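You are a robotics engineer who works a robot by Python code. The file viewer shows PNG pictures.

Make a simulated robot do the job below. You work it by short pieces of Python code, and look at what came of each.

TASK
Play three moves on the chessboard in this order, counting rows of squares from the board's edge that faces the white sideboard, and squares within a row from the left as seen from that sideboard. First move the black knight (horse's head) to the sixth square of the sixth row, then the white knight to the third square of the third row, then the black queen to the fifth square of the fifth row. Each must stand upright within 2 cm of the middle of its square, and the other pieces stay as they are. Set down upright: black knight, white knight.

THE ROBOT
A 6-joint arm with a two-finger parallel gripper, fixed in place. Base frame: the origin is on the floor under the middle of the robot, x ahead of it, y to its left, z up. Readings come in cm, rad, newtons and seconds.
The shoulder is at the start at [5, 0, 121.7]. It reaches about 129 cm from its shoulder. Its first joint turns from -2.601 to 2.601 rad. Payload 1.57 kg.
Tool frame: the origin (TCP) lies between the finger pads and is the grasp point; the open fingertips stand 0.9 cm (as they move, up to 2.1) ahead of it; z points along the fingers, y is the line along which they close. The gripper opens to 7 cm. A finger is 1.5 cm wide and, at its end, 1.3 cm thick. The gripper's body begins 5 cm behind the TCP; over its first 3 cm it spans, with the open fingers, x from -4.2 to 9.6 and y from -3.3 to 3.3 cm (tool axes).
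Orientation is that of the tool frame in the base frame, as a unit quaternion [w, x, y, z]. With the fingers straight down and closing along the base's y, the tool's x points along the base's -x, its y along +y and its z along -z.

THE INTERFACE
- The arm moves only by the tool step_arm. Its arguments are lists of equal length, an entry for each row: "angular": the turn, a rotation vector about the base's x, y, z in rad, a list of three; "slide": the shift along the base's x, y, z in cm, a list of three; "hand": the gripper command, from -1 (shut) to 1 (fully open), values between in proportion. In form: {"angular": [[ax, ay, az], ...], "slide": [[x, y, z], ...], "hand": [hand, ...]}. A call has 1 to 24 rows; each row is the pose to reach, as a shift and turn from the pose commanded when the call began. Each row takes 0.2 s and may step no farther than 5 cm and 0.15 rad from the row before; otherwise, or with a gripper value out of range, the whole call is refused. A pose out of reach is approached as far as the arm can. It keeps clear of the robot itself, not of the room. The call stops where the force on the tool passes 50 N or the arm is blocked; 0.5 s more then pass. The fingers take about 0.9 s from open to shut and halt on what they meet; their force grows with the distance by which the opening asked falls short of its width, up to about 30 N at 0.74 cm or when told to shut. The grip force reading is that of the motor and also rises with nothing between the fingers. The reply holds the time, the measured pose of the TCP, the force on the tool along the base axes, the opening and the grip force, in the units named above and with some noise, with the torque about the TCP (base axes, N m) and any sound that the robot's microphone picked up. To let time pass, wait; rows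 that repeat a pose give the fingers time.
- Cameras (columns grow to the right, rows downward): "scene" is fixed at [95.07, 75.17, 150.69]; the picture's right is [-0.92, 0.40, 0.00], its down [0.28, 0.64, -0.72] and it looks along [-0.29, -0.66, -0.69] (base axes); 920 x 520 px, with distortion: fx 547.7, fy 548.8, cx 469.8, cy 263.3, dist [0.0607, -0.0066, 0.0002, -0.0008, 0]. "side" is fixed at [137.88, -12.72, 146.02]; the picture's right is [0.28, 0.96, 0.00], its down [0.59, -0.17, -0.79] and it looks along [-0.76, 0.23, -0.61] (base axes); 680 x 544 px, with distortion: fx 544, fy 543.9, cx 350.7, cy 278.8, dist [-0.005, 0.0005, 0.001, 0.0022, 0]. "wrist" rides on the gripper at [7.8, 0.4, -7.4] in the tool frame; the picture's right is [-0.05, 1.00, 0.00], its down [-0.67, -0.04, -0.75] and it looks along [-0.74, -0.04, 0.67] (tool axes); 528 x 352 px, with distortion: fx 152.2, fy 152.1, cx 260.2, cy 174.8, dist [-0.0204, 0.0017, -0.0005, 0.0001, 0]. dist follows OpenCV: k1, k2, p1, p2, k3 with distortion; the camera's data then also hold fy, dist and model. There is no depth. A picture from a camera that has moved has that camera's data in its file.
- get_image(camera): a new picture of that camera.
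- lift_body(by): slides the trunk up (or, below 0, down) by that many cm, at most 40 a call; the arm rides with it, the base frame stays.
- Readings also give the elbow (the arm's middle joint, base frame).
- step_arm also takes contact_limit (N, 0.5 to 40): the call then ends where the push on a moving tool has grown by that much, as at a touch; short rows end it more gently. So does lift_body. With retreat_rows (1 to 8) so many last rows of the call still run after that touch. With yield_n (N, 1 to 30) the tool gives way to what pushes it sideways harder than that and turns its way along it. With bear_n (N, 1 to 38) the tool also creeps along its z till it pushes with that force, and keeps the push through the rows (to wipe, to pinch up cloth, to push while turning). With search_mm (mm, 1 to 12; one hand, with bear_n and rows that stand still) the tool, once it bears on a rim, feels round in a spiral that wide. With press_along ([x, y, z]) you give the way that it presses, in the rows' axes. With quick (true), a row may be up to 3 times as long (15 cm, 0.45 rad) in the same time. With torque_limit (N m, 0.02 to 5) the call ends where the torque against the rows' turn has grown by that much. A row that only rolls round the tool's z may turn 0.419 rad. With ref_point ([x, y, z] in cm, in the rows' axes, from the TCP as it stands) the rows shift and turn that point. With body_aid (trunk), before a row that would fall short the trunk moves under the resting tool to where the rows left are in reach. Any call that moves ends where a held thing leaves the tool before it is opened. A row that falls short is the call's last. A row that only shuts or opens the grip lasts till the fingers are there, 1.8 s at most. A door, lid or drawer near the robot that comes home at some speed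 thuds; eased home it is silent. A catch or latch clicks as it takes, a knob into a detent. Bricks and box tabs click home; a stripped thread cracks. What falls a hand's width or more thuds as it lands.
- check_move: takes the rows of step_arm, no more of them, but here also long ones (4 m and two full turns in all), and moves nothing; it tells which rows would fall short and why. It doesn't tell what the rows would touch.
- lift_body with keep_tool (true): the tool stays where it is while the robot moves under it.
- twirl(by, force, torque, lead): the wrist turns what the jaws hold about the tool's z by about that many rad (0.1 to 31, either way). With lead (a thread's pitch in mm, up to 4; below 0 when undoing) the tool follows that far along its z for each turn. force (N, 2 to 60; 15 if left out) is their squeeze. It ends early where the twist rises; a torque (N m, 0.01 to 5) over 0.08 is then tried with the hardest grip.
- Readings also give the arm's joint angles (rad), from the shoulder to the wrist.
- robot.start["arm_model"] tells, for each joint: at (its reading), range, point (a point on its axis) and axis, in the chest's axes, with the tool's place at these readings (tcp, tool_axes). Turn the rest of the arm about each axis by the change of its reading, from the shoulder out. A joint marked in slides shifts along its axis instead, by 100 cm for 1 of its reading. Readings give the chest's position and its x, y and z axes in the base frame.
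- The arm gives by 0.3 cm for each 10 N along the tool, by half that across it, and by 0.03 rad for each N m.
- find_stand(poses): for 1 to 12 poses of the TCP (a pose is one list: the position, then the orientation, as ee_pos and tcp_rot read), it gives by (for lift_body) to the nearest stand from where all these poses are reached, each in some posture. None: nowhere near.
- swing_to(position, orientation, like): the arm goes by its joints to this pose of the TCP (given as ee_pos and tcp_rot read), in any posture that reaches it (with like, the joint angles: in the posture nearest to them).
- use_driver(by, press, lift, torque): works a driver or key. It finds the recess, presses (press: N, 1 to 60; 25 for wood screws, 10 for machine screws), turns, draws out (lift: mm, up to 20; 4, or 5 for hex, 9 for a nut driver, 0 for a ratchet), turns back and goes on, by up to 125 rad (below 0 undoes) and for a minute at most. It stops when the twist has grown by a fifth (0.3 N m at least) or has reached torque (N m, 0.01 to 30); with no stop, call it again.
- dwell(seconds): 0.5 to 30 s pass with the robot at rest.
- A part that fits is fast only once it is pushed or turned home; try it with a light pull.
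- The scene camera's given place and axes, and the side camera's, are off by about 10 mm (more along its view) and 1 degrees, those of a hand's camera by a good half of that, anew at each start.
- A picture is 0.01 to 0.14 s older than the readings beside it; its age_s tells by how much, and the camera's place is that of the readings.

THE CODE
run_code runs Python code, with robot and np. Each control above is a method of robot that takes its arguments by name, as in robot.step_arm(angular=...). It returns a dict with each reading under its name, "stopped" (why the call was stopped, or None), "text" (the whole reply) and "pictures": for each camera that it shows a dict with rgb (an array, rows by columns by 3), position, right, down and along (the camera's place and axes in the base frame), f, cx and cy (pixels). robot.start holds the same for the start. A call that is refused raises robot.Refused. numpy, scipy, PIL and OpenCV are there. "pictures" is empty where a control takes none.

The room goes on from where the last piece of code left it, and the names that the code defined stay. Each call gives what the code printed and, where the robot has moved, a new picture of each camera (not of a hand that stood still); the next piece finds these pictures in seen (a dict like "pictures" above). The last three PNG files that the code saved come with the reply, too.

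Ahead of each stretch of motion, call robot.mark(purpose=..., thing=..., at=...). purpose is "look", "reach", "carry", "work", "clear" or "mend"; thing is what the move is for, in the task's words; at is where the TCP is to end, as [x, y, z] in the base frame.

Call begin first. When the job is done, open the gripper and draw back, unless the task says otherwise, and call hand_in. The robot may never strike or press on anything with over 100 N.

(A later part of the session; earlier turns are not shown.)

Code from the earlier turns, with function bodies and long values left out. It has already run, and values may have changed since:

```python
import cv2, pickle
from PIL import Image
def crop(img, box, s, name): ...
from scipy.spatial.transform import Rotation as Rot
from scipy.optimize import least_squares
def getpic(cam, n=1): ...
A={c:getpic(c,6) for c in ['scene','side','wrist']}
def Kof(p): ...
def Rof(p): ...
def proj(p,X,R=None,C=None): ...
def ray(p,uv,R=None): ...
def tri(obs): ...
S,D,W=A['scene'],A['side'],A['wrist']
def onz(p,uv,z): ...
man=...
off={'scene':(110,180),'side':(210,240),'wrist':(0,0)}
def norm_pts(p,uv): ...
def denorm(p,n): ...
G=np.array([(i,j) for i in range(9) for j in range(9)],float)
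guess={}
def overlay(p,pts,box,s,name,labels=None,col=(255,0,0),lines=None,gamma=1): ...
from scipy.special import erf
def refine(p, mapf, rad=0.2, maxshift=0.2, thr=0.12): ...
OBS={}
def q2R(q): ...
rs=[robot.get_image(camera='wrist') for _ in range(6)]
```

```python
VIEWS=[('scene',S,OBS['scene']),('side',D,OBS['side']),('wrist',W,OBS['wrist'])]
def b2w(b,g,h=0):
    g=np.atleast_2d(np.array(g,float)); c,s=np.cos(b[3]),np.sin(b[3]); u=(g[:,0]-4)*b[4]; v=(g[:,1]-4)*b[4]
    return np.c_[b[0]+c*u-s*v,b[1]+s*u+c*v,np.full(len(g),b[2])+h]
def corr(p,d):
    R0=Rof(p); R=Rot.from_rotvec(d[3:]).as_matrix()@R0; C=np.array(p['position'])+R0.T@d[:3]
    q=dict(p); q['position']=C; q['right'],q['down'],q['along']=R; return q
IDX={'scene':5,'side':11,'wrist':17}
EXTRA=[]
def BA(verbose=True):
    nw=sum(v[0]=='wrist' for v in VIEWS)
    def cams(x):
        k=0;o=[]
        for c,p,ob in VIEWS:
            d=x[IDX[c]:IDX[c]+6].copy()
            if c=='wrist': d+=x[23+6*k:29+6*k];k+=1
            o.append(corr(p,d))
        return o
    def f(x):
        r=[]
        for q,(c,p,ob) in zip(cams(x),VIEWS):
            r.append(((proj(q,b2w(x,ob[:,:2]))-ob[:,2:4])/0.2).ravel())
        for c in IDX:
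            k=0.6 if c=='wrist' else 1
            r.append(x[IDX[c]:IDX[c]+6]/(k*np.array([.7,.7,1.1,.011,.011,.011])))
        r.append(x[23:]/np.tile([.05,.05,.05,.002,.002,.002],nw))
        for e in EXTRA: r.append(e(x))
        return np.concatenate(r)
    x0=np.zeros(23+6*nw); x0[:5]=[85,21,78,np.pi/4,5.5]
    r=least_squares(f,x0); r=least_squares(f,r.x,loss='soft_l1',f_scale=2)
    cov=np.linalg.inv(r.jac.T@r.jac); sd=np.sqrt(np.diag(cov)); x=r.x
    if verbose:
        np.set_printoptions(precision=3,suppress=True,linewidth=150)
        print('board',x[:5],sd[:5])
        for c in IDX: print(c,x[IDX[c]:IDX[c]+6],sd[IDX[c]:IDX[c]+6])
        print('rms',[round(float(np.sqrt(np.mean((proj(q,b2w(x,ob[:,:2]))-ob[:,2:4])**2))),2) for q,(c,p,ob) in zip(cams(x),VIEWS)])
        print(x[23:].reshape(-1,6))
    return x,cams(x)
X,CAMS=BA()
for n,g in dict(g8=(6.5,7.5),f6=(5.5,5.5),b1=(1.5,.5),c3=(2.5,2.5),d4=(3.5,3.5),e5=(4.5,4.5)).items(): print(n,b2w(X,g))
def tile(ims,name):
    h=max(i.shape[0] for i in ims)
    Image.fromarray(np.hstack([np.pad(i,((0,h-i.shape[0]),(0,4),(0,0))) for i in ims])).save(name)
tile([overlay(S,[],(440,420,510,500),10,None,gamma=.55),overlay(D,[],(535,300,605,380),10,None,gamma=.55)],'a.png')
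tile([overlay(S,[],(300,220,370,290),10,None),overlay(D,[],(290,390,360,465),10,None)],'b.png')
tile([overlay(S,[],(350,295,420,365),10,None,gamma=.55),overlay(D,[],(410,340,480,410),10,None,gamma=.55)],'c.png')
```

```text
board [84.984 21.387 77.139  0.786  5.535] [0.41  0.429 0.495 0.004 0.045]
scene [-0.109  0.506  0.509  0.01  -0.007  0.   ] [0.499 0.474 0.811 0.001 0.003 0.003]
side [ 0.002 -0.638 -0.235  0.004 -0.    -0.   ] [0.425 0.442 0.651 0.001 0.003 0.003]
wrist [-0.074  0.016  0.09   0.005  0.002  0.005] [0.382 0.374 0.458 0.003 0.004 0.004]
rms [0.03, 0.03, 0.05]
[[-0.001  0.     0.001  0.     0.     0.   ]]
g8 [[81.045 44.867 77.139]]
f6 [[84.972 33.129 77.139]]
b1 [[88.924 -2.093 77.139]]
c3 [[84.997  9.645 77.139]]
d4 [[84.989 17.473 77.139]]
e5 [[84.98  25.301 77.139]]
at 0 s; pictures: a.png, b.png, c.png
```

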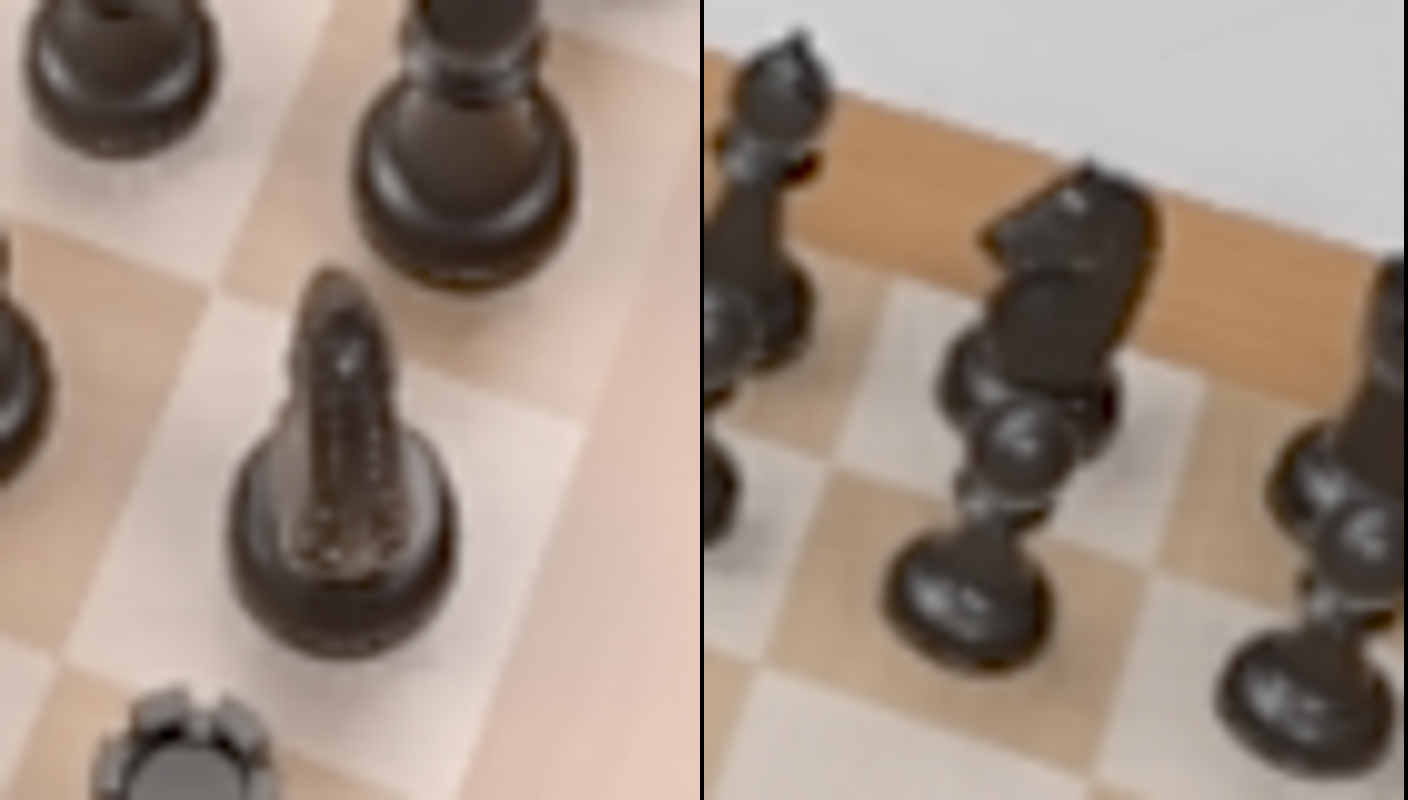

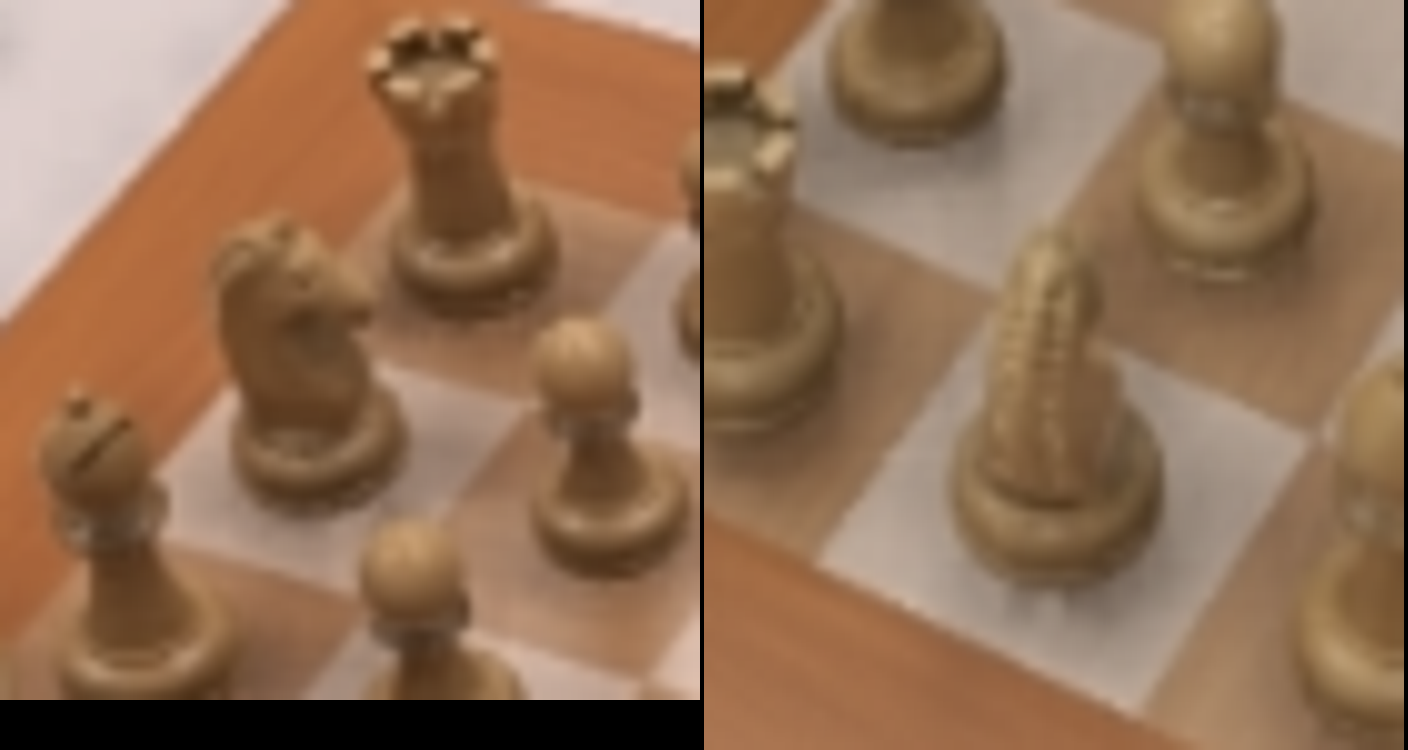

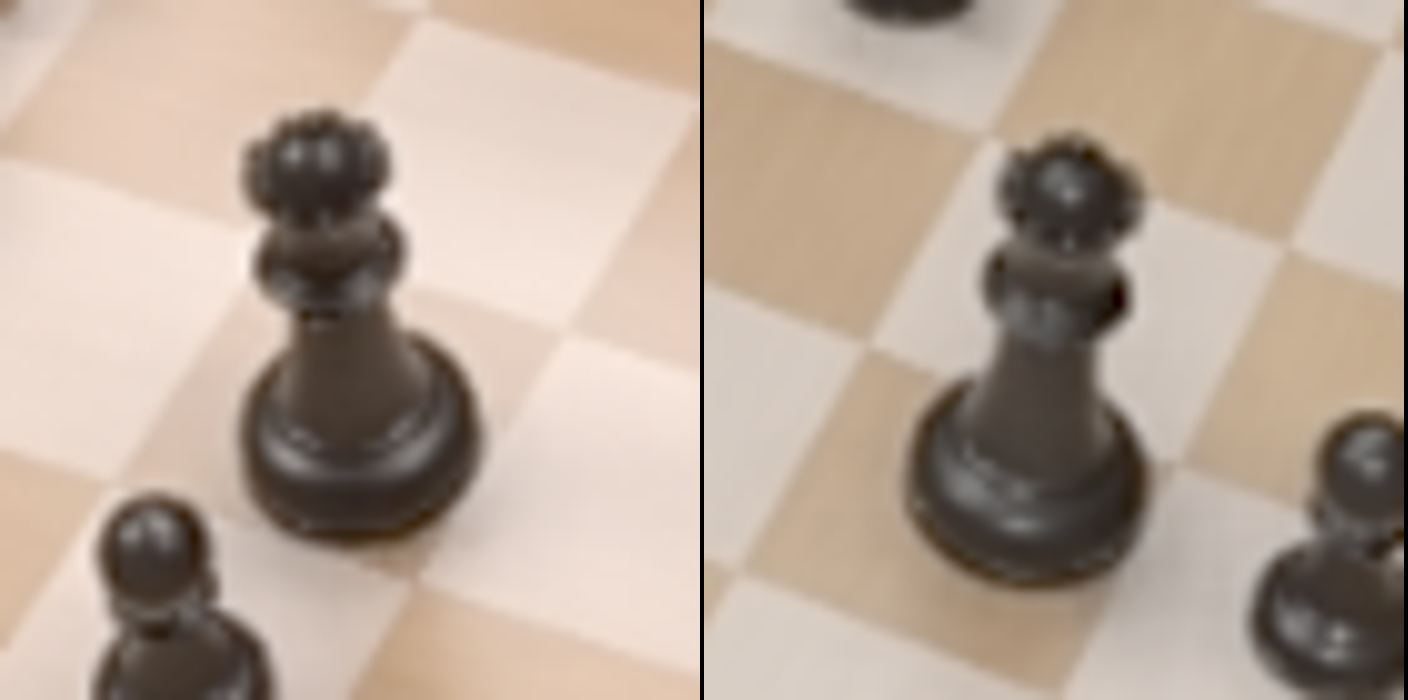

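```python
Sc,Dc,Wc=CAMS
def T(u,v,box,s,xo=0): return ((u-xo+.5)/s-.5+box[0],(v+.5)/s-.5+box[1])
bS,bD=(440,420),(535,300)
print('BN muzzle',tri([(Sc,T(330,270,bS,10)),(Dc,T(982,238,bD,10,704))]))
print('BN ear',tri([(Sc,T(340,310,bS,10)),(Dc,T(1090,165,bD,10,704))]))
print('BN base',tri([(Sc,T(343,540,bS,10)),(Dc,T(1031,392,bD,10,704))]))
print('g7 base',onz(Dc,[T(968,602,bD,10,704)],X[2]+.6), b2w(X,(6.5,6.5)))
bS,bD=(300,220),(290,390)
print('WN base',tri([(Sc,T(318,440,bS,10)),(Dc,T(1057,490,bD,10,704))]))
print('WN muzzle',tri([(Sc,T(376,300,bS,10)),(Dc,T(1065,240,bD,10,704))]))
print('WN ear',tri([(Sc,T(278,218,bS,10)),(Dc,T(1043,232,bD,10,704))]))
bS,bD=(350,295),(410,340)
print('Q base',tri([(Sc,T(360,435,bS,10)),(Dc,T(1027,480,bD,10,704))]))
print('Q collar',tri([(Sc,T(330,260,bS,10)),(Dc,T(1056,287,bD,10,704))]))
print('Q crown',tri([(Sc,T(316,170,bS,10)),(Dc,T(1071,193,bD,10,704))]))
print('K top',tri([(Sc,T(1171,568,(110,180),3)),(Dc,T(920,131,(210,240),3))]))
print('B top',tri([(Sc,T(1241,427,(110,180),3)),(Dc,T(735,109,(210,240),3))]))
print('R top',tri([(Sc,T(1305,297,(110,180),3)),(Dc,T(569,72,(210,240),3))]))
# rectified views on vertical planes
def rect(p,c,ang,w=3,h0=-.5,h1=10,s=60,gamma=.6):
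    us=np.arange(-w*s,w*s)/s; hs=h1-np.arange(0,int((h1-h0)*s))/s
    U,Hh=np.meshgrid(us,hs); a=np.radians(ang)
    Pw=np.c_[c[0]+U.ravel()*np.cos(a),c[1]+U.ravel()*np.sin(a),c[2]+Hh.ravel()]
    uv=proj(p,Pw).astype(np.float32)
    im=cv2.remap((255*(np.asarray(p['rgb'],float)/255)**gamma).astype(np.uint8),uv[:,0].reshape(U.shape),uv[:,1].reshape(U.shape),cv2.INTER_CUBIC)
    for k in range(int(np.ceil(h0)),int(h1)+1):
        y=int((h1-k)*s); cv2.putText(im,str(k),(2,y),0,.5,(255,0,0),1)
        for u in range(-int(w),int(w)+1): cv2.circle(im,(int((u+w)*s),y),2,(255,0,0) if u else (0,255,0),-1)
    return im
RT0=q2R(robot.start['tcp_rot']); E0=np.array(robot.start['ee_pos'])
def wtool(p,uv,xt,RT,E):
    d=ray(p,uv)@RT; C=(p['position']-E)@RT; return C+d*((xt-C[0])/d[:,0:1])
print(wtool(Wc,[T(513,630,(0,0),3),T(1047,621,(0,0),3),T(620,487,(0,0),3),T(940,478,(0,0),3),T(565,500,(0,0),3),T(995,487,(0,0),3),T(483,635,(0,0),3),T(1083,628,(0,0),3)],0.75,RT0,E0))
tile([overlay(S,proj(Sc,E0),(320,0,400,80),8,None,gamma=.7),overlay(D,proj(Dc,E0),(5,170,135,290),7,None,gamma=.7)],'a.png')
tile([rect(Dc,b2w(X,(6.5,7.5))[0],67),rect(Sc,b2w(X,(1.5,.5))[0],155),rect(Dc,b2w(X,(3.5,3.5))[0],60),rect(Sc,b2w(X,(3.5,3.5))[0],170)],'b.png')
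overlay(W,proj(Wc,E0),(140,140,380,280),6,'c.png',gamma=.7);
```

```text
BN muzzle (array([80.368, 43.329, 81.394]), [array([-0.1,  0.1]), array([-0.1, -0.1])])
BN ear (array([80.845, 44.692, 83.172]), [array([-0.,  0.]), array([-0., -0.])])
BN base (array([80.891, 45.087, 77.573]), [array([ 0.2, -0.2]), array([0.2, 0.1])])
g7 base [[85.168 40.869 77.739]] [[84.963 40.957 77.139]]
WN base (array([88.961, -2.243, 77.552]), [array([-0.2,  0.2]), array([-0.2, -0.3])])
WN muzzle (array([87.39 , -1.562, 81.204]), [array([ 0. , -0.1]), array([0. , 0.1])])
WN ear (array([88.683, -2.166, 83.184]), [array([ 0. , -0.1]), array([0. , 0.1])])
Q base (array([84.992, 18.614, 77.694]), [array([-0. ,  0.1]), array([-0. , -0.1])])
Q collar (array([84.991, 18.633, 82.251]), [array([ 0.1, -0.1]), array([0.1, 0.1])])
Q crown (array([84.99 , 18.628, 84.412]), [array([ 0., -0.]), array([0., 0.])])
K top (array([73.516, 37.061, 86.656]), [array([-0.2,  0.4]), array([-0.2, -0.3])])
B top (array([65.528, 29.22 , 84.102]), [array([-0.1,  0.3]), array([-0.1, -0.2])])
R top (array([57.173, 21.356, 82.747]), [array([-0.1,  0.3]), array([-0.1, -0.2])])
[[ 0.75  -4.771 -3.47 ]
 [ 0.75   4.584 -3.549]
 [ 0.75  -3.68   0.182]
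 [ 0.75   3.595  0.087]
 [ 0.75  -4.869 -0.181]
 [ 0.75   4.704 -0.261]
 [ 0.75  -5.294 -3.559]
 [ 0.75   5.127 -3.701]]
at 0 s; pictures: a.png, b.png, c.png
```

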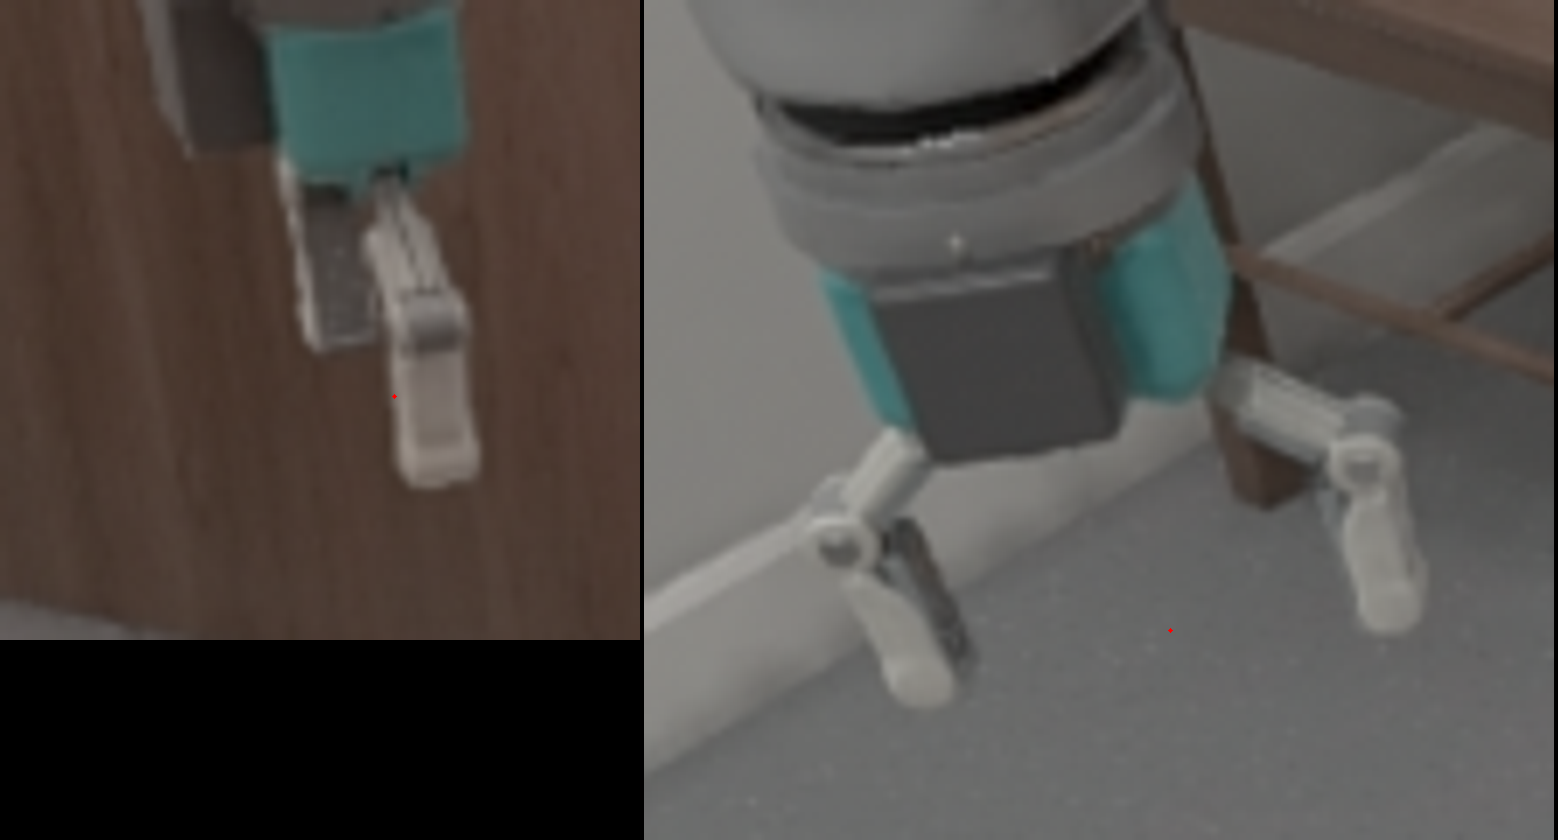

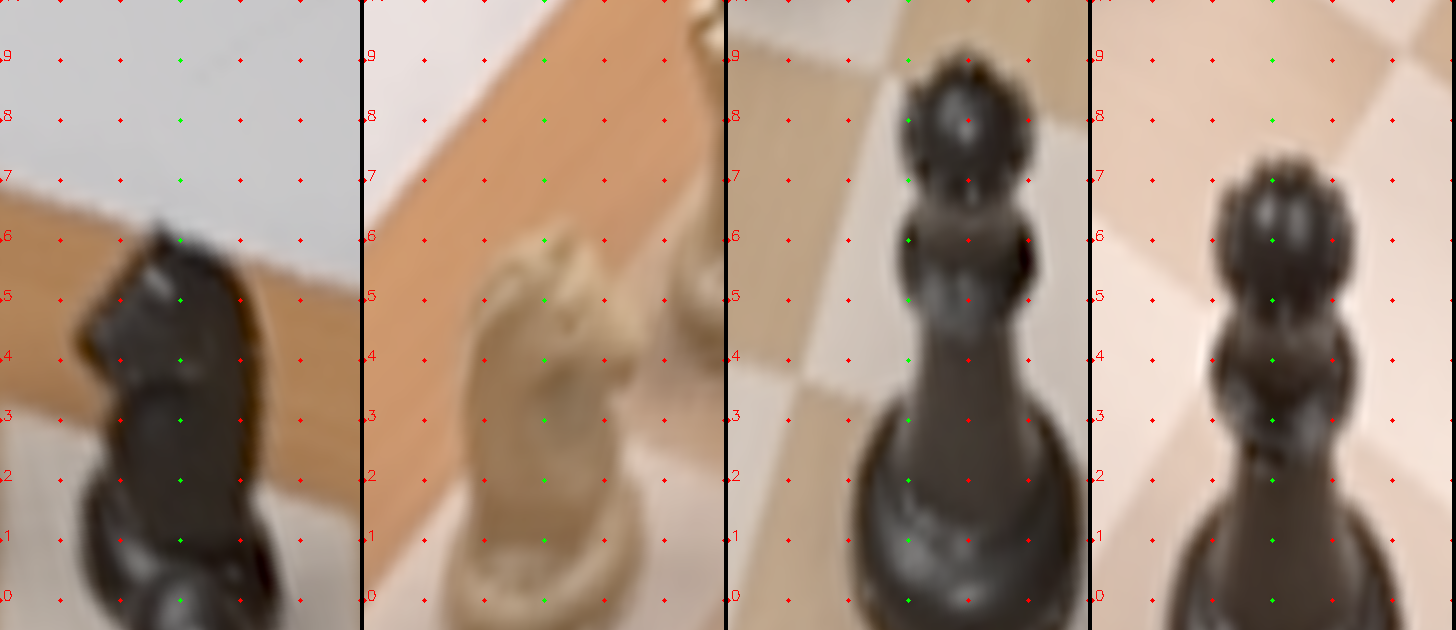

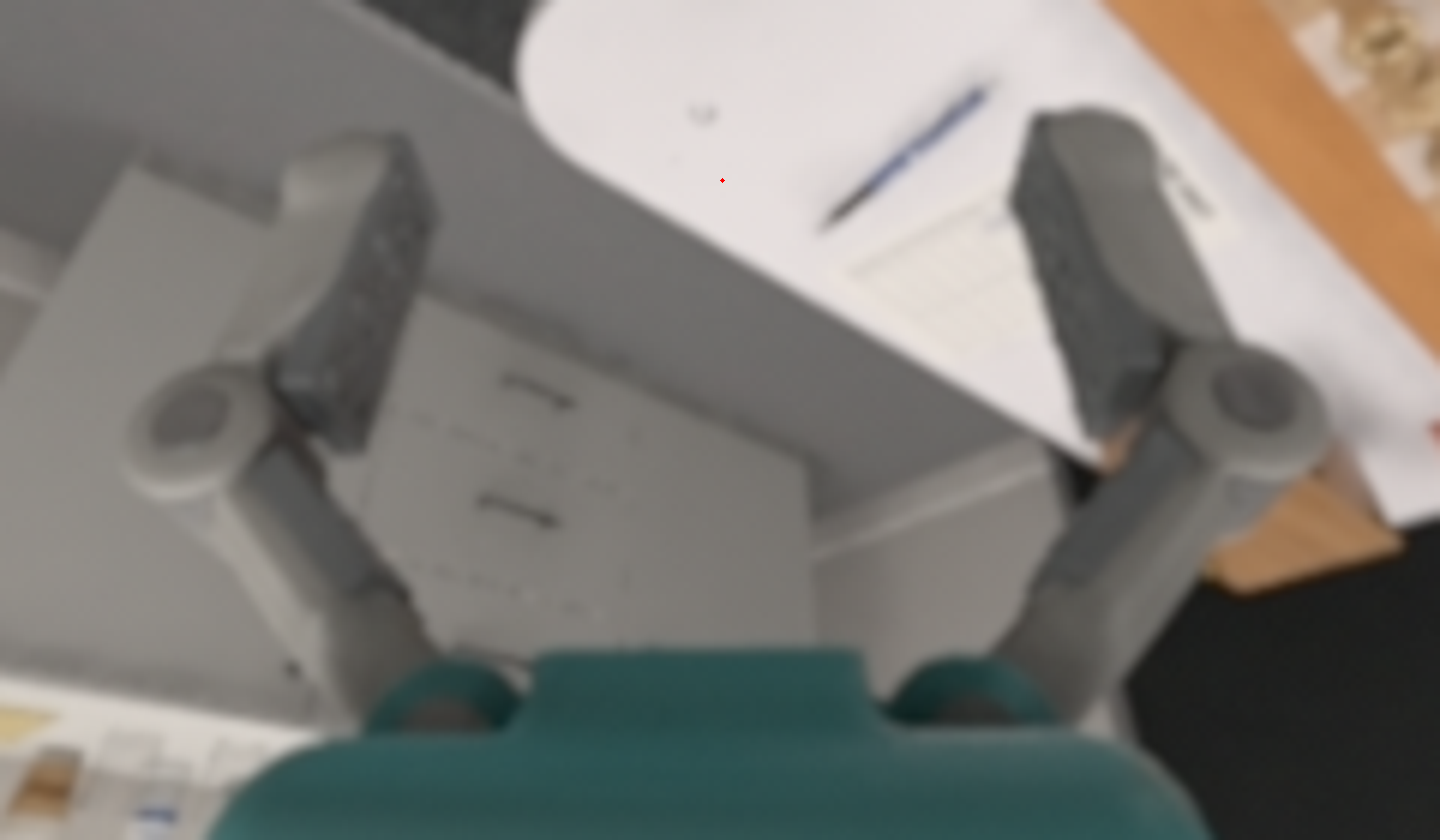

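```python
def w2g(b,P):
    c,s=np.cos(b[3]),np.sin(b[3]); d=np.array(P)[:2]-b[:2]
    return np.array([c*d[0]+s*d[1],-s*d[0]+c*d[1]])/b[4]+4
gBN=w2g(X,[80.90,45.05]); gWN=w2g(X,[88.96,-2.25]); gQ=w2g(X,[84.99,18.625]); yaw0=X[3]
LAST=robot.start
def yawof(r):
    R=q2R(r['tcp_rot']); return np.arctan2(-R[1,0],-R[0,0])
def show(r):
    global LAST
    LAST=r; R=q2R(r['tcp_rot'])
    print(r['text']); print('yaw',np.degrees(yawof(r)).round(2),'z axis',R[:,2])
def hw(w): return float(np.clip(w/3.5-1,-1,1))
HAND=1.0
def plan(xy,yaw_deg=None,hand=None,vmax=4.8,wmax=.14,nmin=2):
    d=np.r_[np.array(xy[:2])-np.array(LAST['ee_pos'][:2]),0]
    a=0 if yaw_deg is None else np.radians(yaw_deg)-yawof(LAST)
    h1=HAND if hand is None else hand
    n=int(max(nmin,np.ceil(1.5*np.linalg.norm(d)/vmax),np.ceil(1.5*abs(a)/wmax))); n=min(n,24)
    t=np.arange(1,n+1)/n; s=3*t*t-2*t**3
    return dict(angular=[[0,0,float(a*k)] for k in s],slide=[(d*k).tolist() for k in s],hand=[float(HAND+(h1-HAND)*k) for k in s])
def go(rows,**kw):
    global HAND
    c=robot.check_move(**rows)['text']
    assert 'every row is in reach' in c, c
    r=robot.step_arm(**rows,**kw); HAND=rows['hand'][-1]; show(r); return r
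def addview(n=4):
    p=getpic('wrist',n); q=corr(p,X[17:23])
    def mf(g):
        Pw=b2w(X,g); uv=proj(q,Pw); Xc=(Pw-q['position'])@Rof(q).T
        bad=(Xc[:,2]<1)|(np.hypot(Xc[:,0],Xc[:,1])>2.4*Xc[:,2]); uv[bad]=-1e3
        return uv
    ob=refine(p,mf); print('corners',len(ob))
    if len(ob)>=4: VIEWS.append(('wrist',p,ob))
    return p
tgt=b2w(X,gBN)[0]
robot.mark(purpose='reach',thing='black knight',at=[float(tgt[0]),float(tgt[1]),float(X[2]+4.6)])
go(plan(tgt,73,hw(4.2)))
W1=addview(); X,CAMS=BA(); print(b2w(X,gBN))
```

```text
time: 5.3
ee_pos: [80.84, 45.17, 103.4]
tcp_rot: [-0.001, -0.594, 0.805, 0.001]
contact_force: [0.1, -0.6, -0.3]
wrist_torque: [0.0, -0.03, 0.02]
gripper_width: 4.19
grip_force: 0.1
joint angles: [-0.536, 0.0, 0.188, 0.215, 0.002, -1.571, -0.735]
elbow: [72.35, 39.78, 122.08]
joints allow a turn about the tool's z of: [3.665, -2.269]
trunk travel left (down, up): [-71.2, 25.8]
chest position: [0.06, -0.03, 122.03]
chest axes: [[1.0, 0.0003, -0.0001], [-0.0003, 1.0, 0.0], [0.0001, 0.0, 1.0]]
yaw 72.85 z axis [-0.003  0.    -1.   ]
corners 5
board [85.071 21.385 77.152  0.786  5.529] [0.312 0.22  0.46  0.003 0.029]
scene [-0.222  0.54   0.581  0.01  -0.007 -0.   ] [0.346 0.388 0.508 0.001 0.003 0.003]
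side [ 0.023 -0.58  -0.194  0.004 -0.001 -0.001] [0.397 0.418 0.593 0.001 0.003 0.002]
wrist [0.01  0.079 0.153 0.005 0.002 0.005] [0.251 0.319 0.362 0.003 0.003 0.003]
rms [0.03, 0.03, 0.05, 0.07]
[[-0.001 -0.003  0.005  0.    -0.     0.001]
 [ 0.002  0.005 -0.004 -0.     0.    -0.   ]]
[[81.001 45.021 77.152]]
at 5 s; pictures: scene, wrist, side
```

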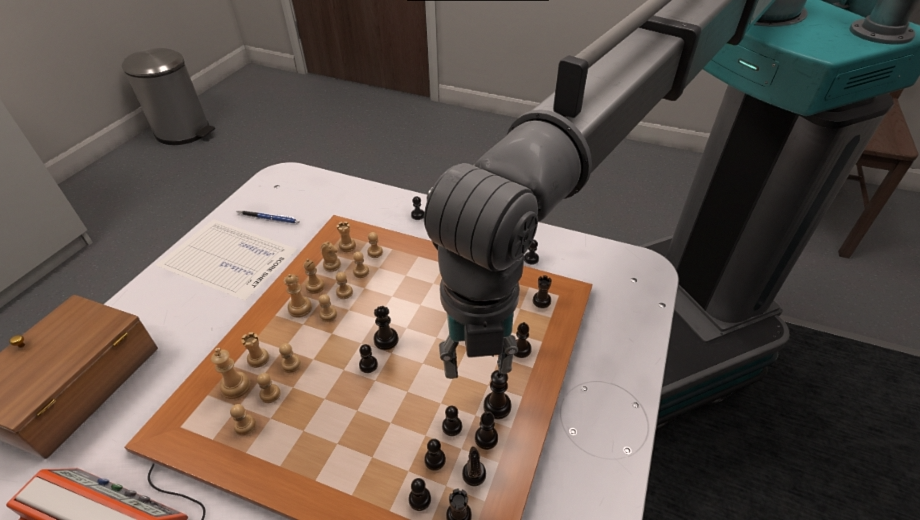

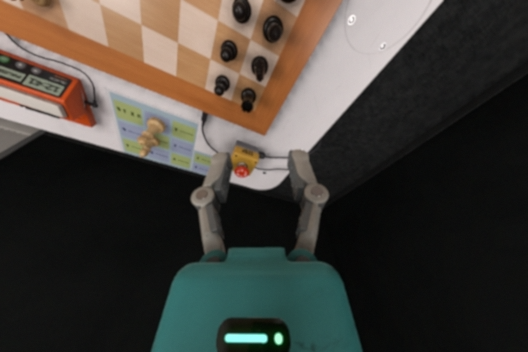

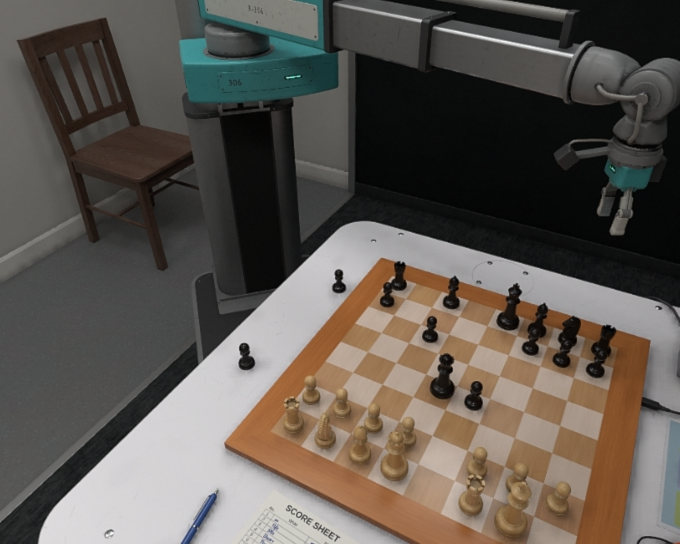

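```python
def fingers(r,tip,w=None):
    R=q2R(r['tcp_rot']);E=np.array(r['ee_pos']); w=r['gripper_width'] if w is None else w; L=[]
    for s in (-1,1):
        y=s*w/2;y2=s*(w/2+1.3)
        L.append(np.array([[-.75,y,tip-3.7],[-.75,y,tip],[.75,y,tip],[.75,y,tip-3.7],[-.75,y,tip-3.7]])@R.T+E)
        L.append(np.array([[-.75,y,tip],[-.75,y2,tip],[.75,y2,tip],[.75,y,tip]])@R.T+E)
    return L
def cur(n=3):
    return [corr(getpic(c,n),X[IDX[c]:IDX[c]+6]) for c in ('scene','side','wrist')]
s1,d1,w1=cur(); R1=LAST
F=fingers(LAST,1.7)
tile([overlay(s1,[],(425,315,535,395),7,None,gamma=.7,lines=[proj(s1,l) for l in F]),overlay(d1,[],(545,130,675,245),6,None,gamma=.7,lines=[proj(d1,l) for l in F])],'a.png')
overlay(w1,proj(w1,np.r_[b2w(X,gBN),b2w(X,gBN,5),b2w(X,G[G[:,0]>4])]),(170,0,350,230),5,'b.png',gamma=.6,lines=[proj(w1,l) for l in F]);
F0=fingers(robot.start,.9)
tile([overlay(CAMS[0],[],(340,0,400,80),8,None,gamma=.7,lines=[proj(CAMS[0],l) for l in F0]),overlay(CAMS[1],[],(15,200,135,290),7,None,gamma=.7,lines=[proj(CAMS[1],l) for l in F0])],'c.png')
print(W1['position'], (W1['position']-np.array(LAST['ee_pos']))@q2R(LAST['tcp_rot']), (W['position']-E0)@RT0)
print(Rof(W1)@q2R(LAST['tcp_rot']), Rof(W)@RT0)
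```

```text
[ 78.15  37.89 110.74] [ 7.753  0.444 -7.336] [ 7.899  0.511 -7.501]
[[-0.052  0.999  0.   ]
 [-0.665 -0.035 -0.746]
 [-0.745 -0.039  0.666]] [[-0.054  0.999 -0.004]
 [-0.667 -0.039 -0.744]
 [-0.743 -0.038  0.668]]
at 5 s; pictures: a.png, b.png, c.png
```

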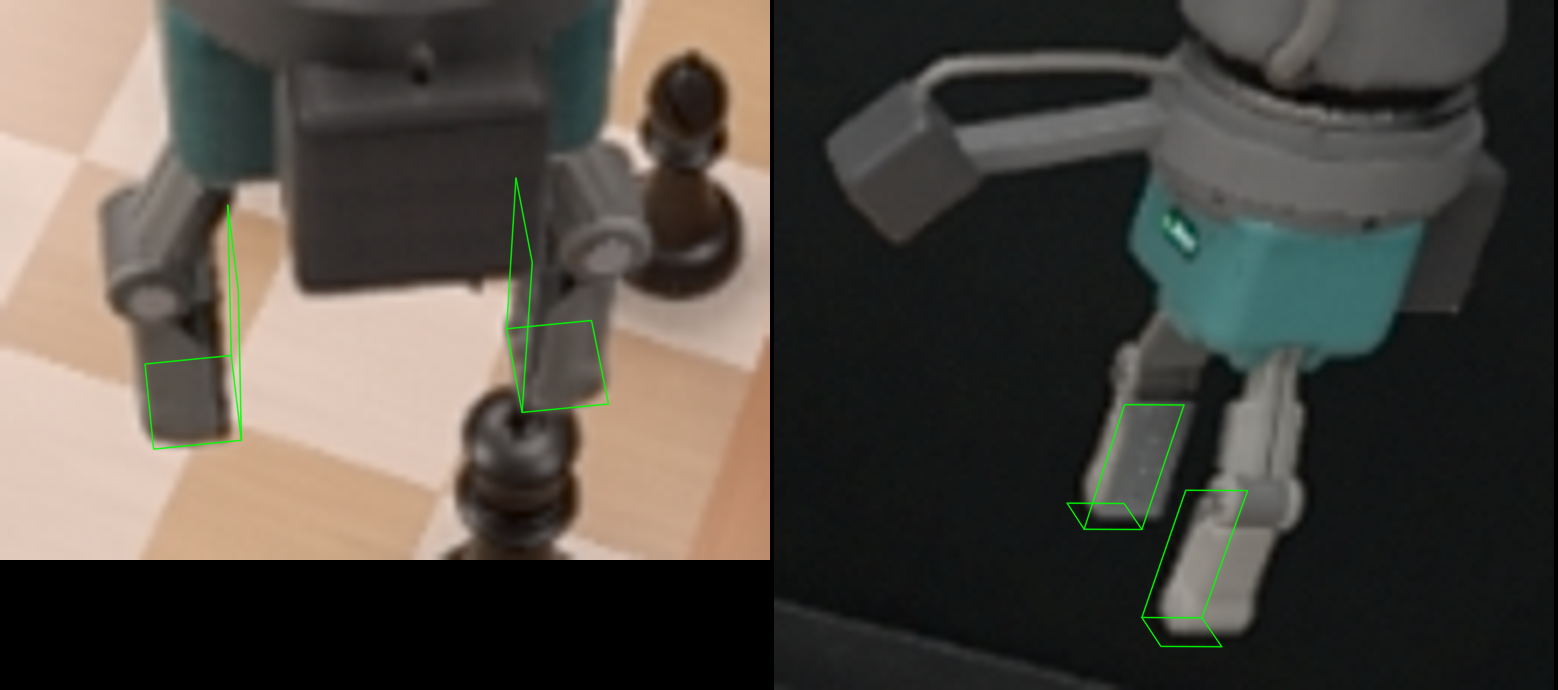

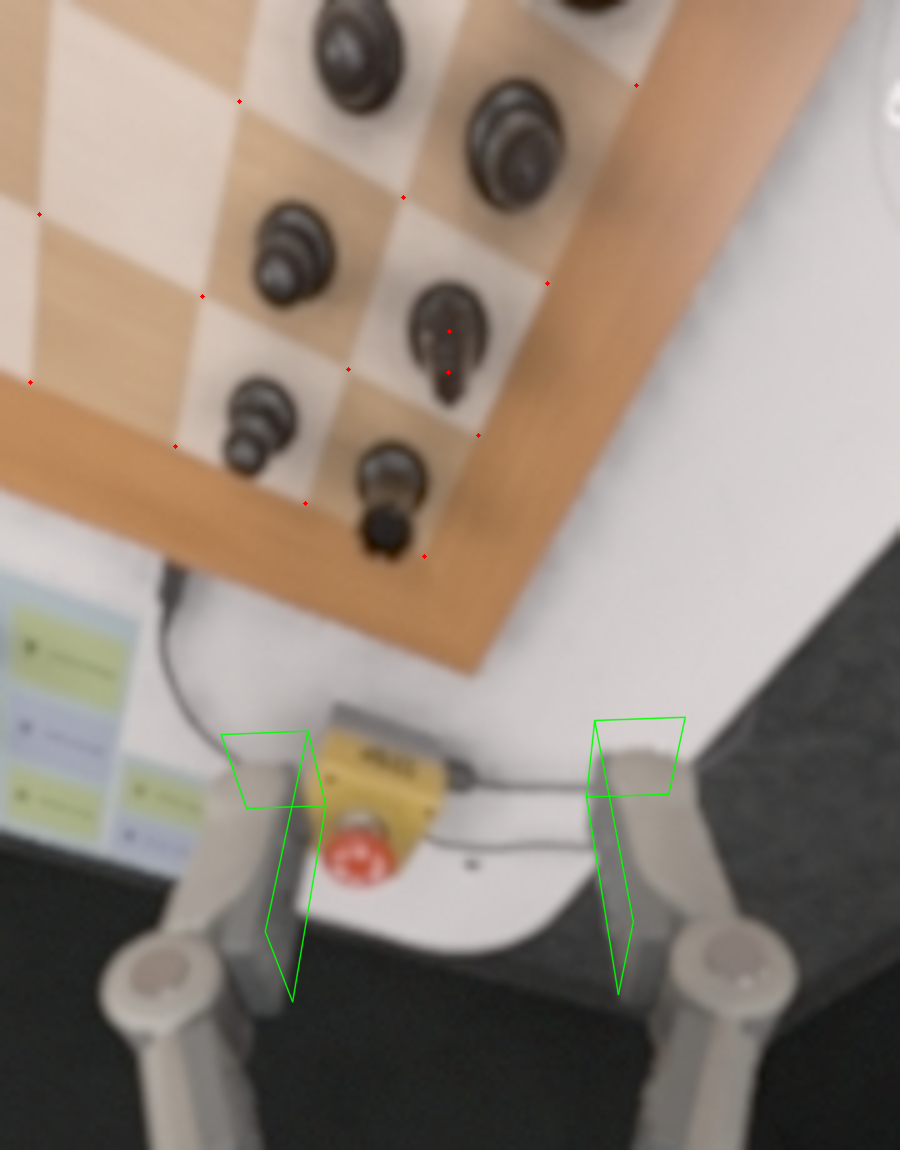

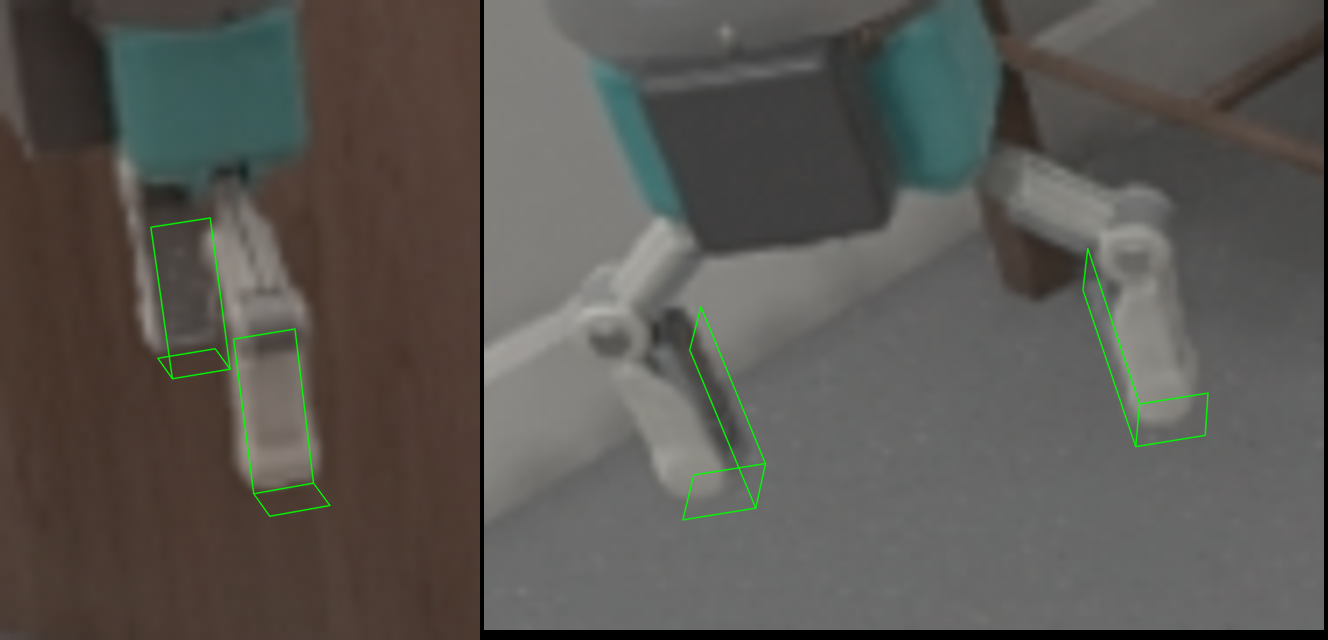

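```python
CT=np.array([7.8,0.45,-7.4]); RCT=Rof(dict(right=[-.053,.999,-.002],down=[-.666,-.037,-.745],along=[-.744,-.0385,.667]))
def toolpose(p,r):
    Rw=Rof(p).T@RCT; R=Rot.from_matrix([Rw,q2R(r['tcp_rot'])]).mean().as_matrix()
    return R,0.5*(np.array(p['position'])-Rw@CT+np.array(r['ee_pos']))
TP0=toolpose(W,robot.start); TP1=toolpose(W1,R1)
print(TP0[1],TP1[1], np.array(W['position'])-Rof(W).T@RCT@CT, np.array(W1['position'])-Rof(W1).T@RCT@CT)
WT=dict(W); WT['position']=CT; WT['right'],WT['down'],WT['along']=RCT
# k: a, y0, z0, y1, z1, tipz, pad y
FO=[('side',TP0,lambda k:[-k[0],-k[1],k[2]],T(607,339,(15,200),7,484),.4),('side',TP0,lambda k:[-k[0],k[1],k[2]],T(1132,256,(15,200),7,484),.4),
('wrist',None,lambda k:[k[0],-k[1],k[2]],T(190,415,(140,140),6),.5),('wrist',None,lambda k:[k[0],k[1],k[2]],T(1254,394,(140,140),6),.5),
('scene',TP1,lambda k:[-k[0],-k[3],k[4]],T(145,300,(425,315),7),.5),('scene',TP1,lambda k:[-k[0],k[3],k[4]],T(606,253,(425,315),7),.5),
('wrist',None,lambda k:[k[0],-k[3],k[4]],T(160,971,(170,0),5),.5),('wrist',None,lambda k:[k[0],k[3],k[4]],T(738,952,(170,0),5),.5),
('side',TP1,lambda k:[0,-k[3],k[4]],T(1257,503,(545,130),6,774),1),('scene',TP0,lambda k:[0,k[1],k[2]],T(270,322,(340,0),8),.8),
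('wrist',None,lambda k:[.72,-k[6],k[5]],T(400,135,(140,140),6),1.2),('wrist',None,lambda k:[-.72,-k[6],k[5]],T(440,215,(140,140),6),1.2),
('wrist',None,lambda k:[.72,k[6],k[5]],T(1040,115,(140,140),6),1.2),('wrist',None,lambda k:[-.72,k[6],k[5]],T(1010,200,(140,140),6),1.2),
('scene',TP0,lambda k:[0,-k[6],k[5]],T(192,347,(340,0),8),1)]
def BA(verbose=True):
    nw=sum(v[0]=='wrist' for v in VIEWS)
    def cams(x):
        k=0;o=[]
        for c,p,ob in VIEWS:
            d=x[IDX[c]:IDX[c]+6].copy()
            if c=='wrist': d+=x[30+6*k:36+6*k];k+=1
            o.append(corr(p,d))
        return o
    def fres(x):
        cc={'scene':corr(S,x[5:11]),'side':corr(D,x[11:17]),'wrist':corr(WT,x[17:23])}; r=[]
        for c,tp,fn,uv,sg in FO:
            P=np.array(fn(x[23:30]))
            if tp is not None: P=tp[0]@P+tp[1]
            r.append((proj(cc[c],P)[0]-uv)/sg)
        return np.concatenate(r)
    def f(x):
        r=[]
        for q,(c,p,ob) in zip(cams(x),VIEWS):
            r.append(((proj(q,b2w(x,ob[:,:2]))-ob[:,2:4])/0.12).ravel())
        for c in IDX:
            k=0.6 if c=='wrist' else 1
            r.append(x[IDX[c]:IDX[c]+6]/(k*np.array([.7,.7,1.1,.011,.011,.011])))
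        r.append(x[30:]/np.tile([.05,.05,.05,.002,.002,.002],nw))
        r.append(fres(x)); r.append([(x[28]-.8)/.12])
        return np.concatenate(r)
    x0=np.zeros(30+6*nw); x0[:5]=[85,21.3,77.2,np.pi/4,5.5]; x0[23:30]=[1,4.6,-3,3.2,-2,.8,3.5]
    r=least_squares(f,x0); r=least_squares(f,r.x,loss='soft_l1',f_scale=2)
    sd=np.sqrt(np.diag(np.linalg.inv(r.jac.T@r.jac))); x=r.x
    if verbose:
        print('board',x[:5],sd[:5])
        for c in IDX: print(c,x[IDX[c]:IDX[c]+6],sd[IDX[c]:IDX[c]+6])
        print('fing',x[23:30],'res',fres(x).round(1))
        print('rms',[round(float(np.sqrt(np.mean((proj(q,b2w(x,ob[:,:2]))-ob[:,2:4])**2))),2) for q,(c,p,ob) in zip(cams(x),VIEWS)])
    return x,cams(x)
X,CAMS=BA(); print(b2w(X,gBN), (b2w(X,gBN)[0]-TP1[1])[:2]@TP1[0][:2,:2])
```

```text
[ 69.727 -30.946 103.377] [ 80.855  45.194 103.372] [ 69.674 -30.911 103.424] [ 80.87   45.217 103.343]
board [84.861 21.303 76.74   0.786  5.514] [0.039 0.041 0.138 0.001 0.005]
scene [-0.085  0.78   1.22   0.01  -0.007 -0.   ] [0.065 0.117 0.139 0.001 0.001 0.001]
side [-0.075 -0.337  0.444  0.004 -0.001 -0.001] [0.102 0.12  0.114 0.001 0.001 0.001]
wrist [ 0.039 -0.391  0.355  0.005  0.002  0.005] [0.022 0.1   0.113 0.002 0.002 0.001]
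fing [ 0.845  4.596 -2.937  3.236 -1.975  0.751  3.615] res [-0.1 -0.6  0.5  0.4  0.5  0.7  0.2 -0.5  0.5 -0.3  0.1  0.5 -0.9 -0.6 -0.4  0.6 -0.9 -0.1 -0.2  0.3  0.3 -0.1 -0.3  0.2 -0.5 -0.5  0.4 -0.3 -0.2
 -0.3]
rms [0.03, 0.03, 0.05, 0.08]
[[80.807 44.876 76.74 ]] [ 0.318 -0.047]
at 5 s; pictures: none, as the robot has not moved
```

```python
tgt=b2w(X,gBN)[0]; ZG=float(X[2]+5.0)
robot.mark(purpose='reach',thing='black knight',at=[float(tgt[0]),float(tgt[1]),ZG])
show(robot.lift_body(by=ZG-float(TP1[1][2])))
def look(P=None,tip=2.0,pts=None):
    s1,d1,w1=cur(); P=np.array(LAST['ee_pos'])-[0,0,2] if P is None else P
    F=fingers(LAST,tip); ims=[]
    for p in (s1,d1):
        u,v=proj(p,P)[0].astype(int)
        ims.append(overlay(p,[] if pts is None else proj(p,pts),(u-50,v-50,u+50,v+50),7,None,gamma=.6,lines=[proj(p,l) for l in F[::2]]))
    tile(ims,'a.png')
    overlay(w1,[] if pts is None else proj(w1,pts),(160,50,360,250),5,'b.png',gamma=.6)
    return s1,d1,w1
_=look(pts=np.r_[b2w(X,gBN),b2w(X,gBN,5)])
```

```text
time: 8.1
ee_pos: [80.91, 45.02, 81.73]
tcp_rot: [0.0, -0.594, 0.805, 0.001]
contact_force: [0.0, 0.1, 0.0]
wrist_torque: [0.02, 0.03, -0.01]
gripper_width: 4.19
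grip_force: 0.1
joint angles: [-0.536, 0.0, 0.188, 0.215, 0.002, -1.571, -0.735]
elbow: [72.13, 40.01, 100.03]
trunk travel left (down, up): [-49.6, 47.4]
chest position: [-0.06, -0.02, 100.3]
chest axes: [[1.0, 0.0003, -0.0001], [-0.0003, 1.0, 0.0], [0.0001, 0.0, 1.0]]
yaw 72.85 z axis [-0.001  0.002 -1.   ]
at 8 s; pictures: scene, wrist, side, a.png, b.png
```

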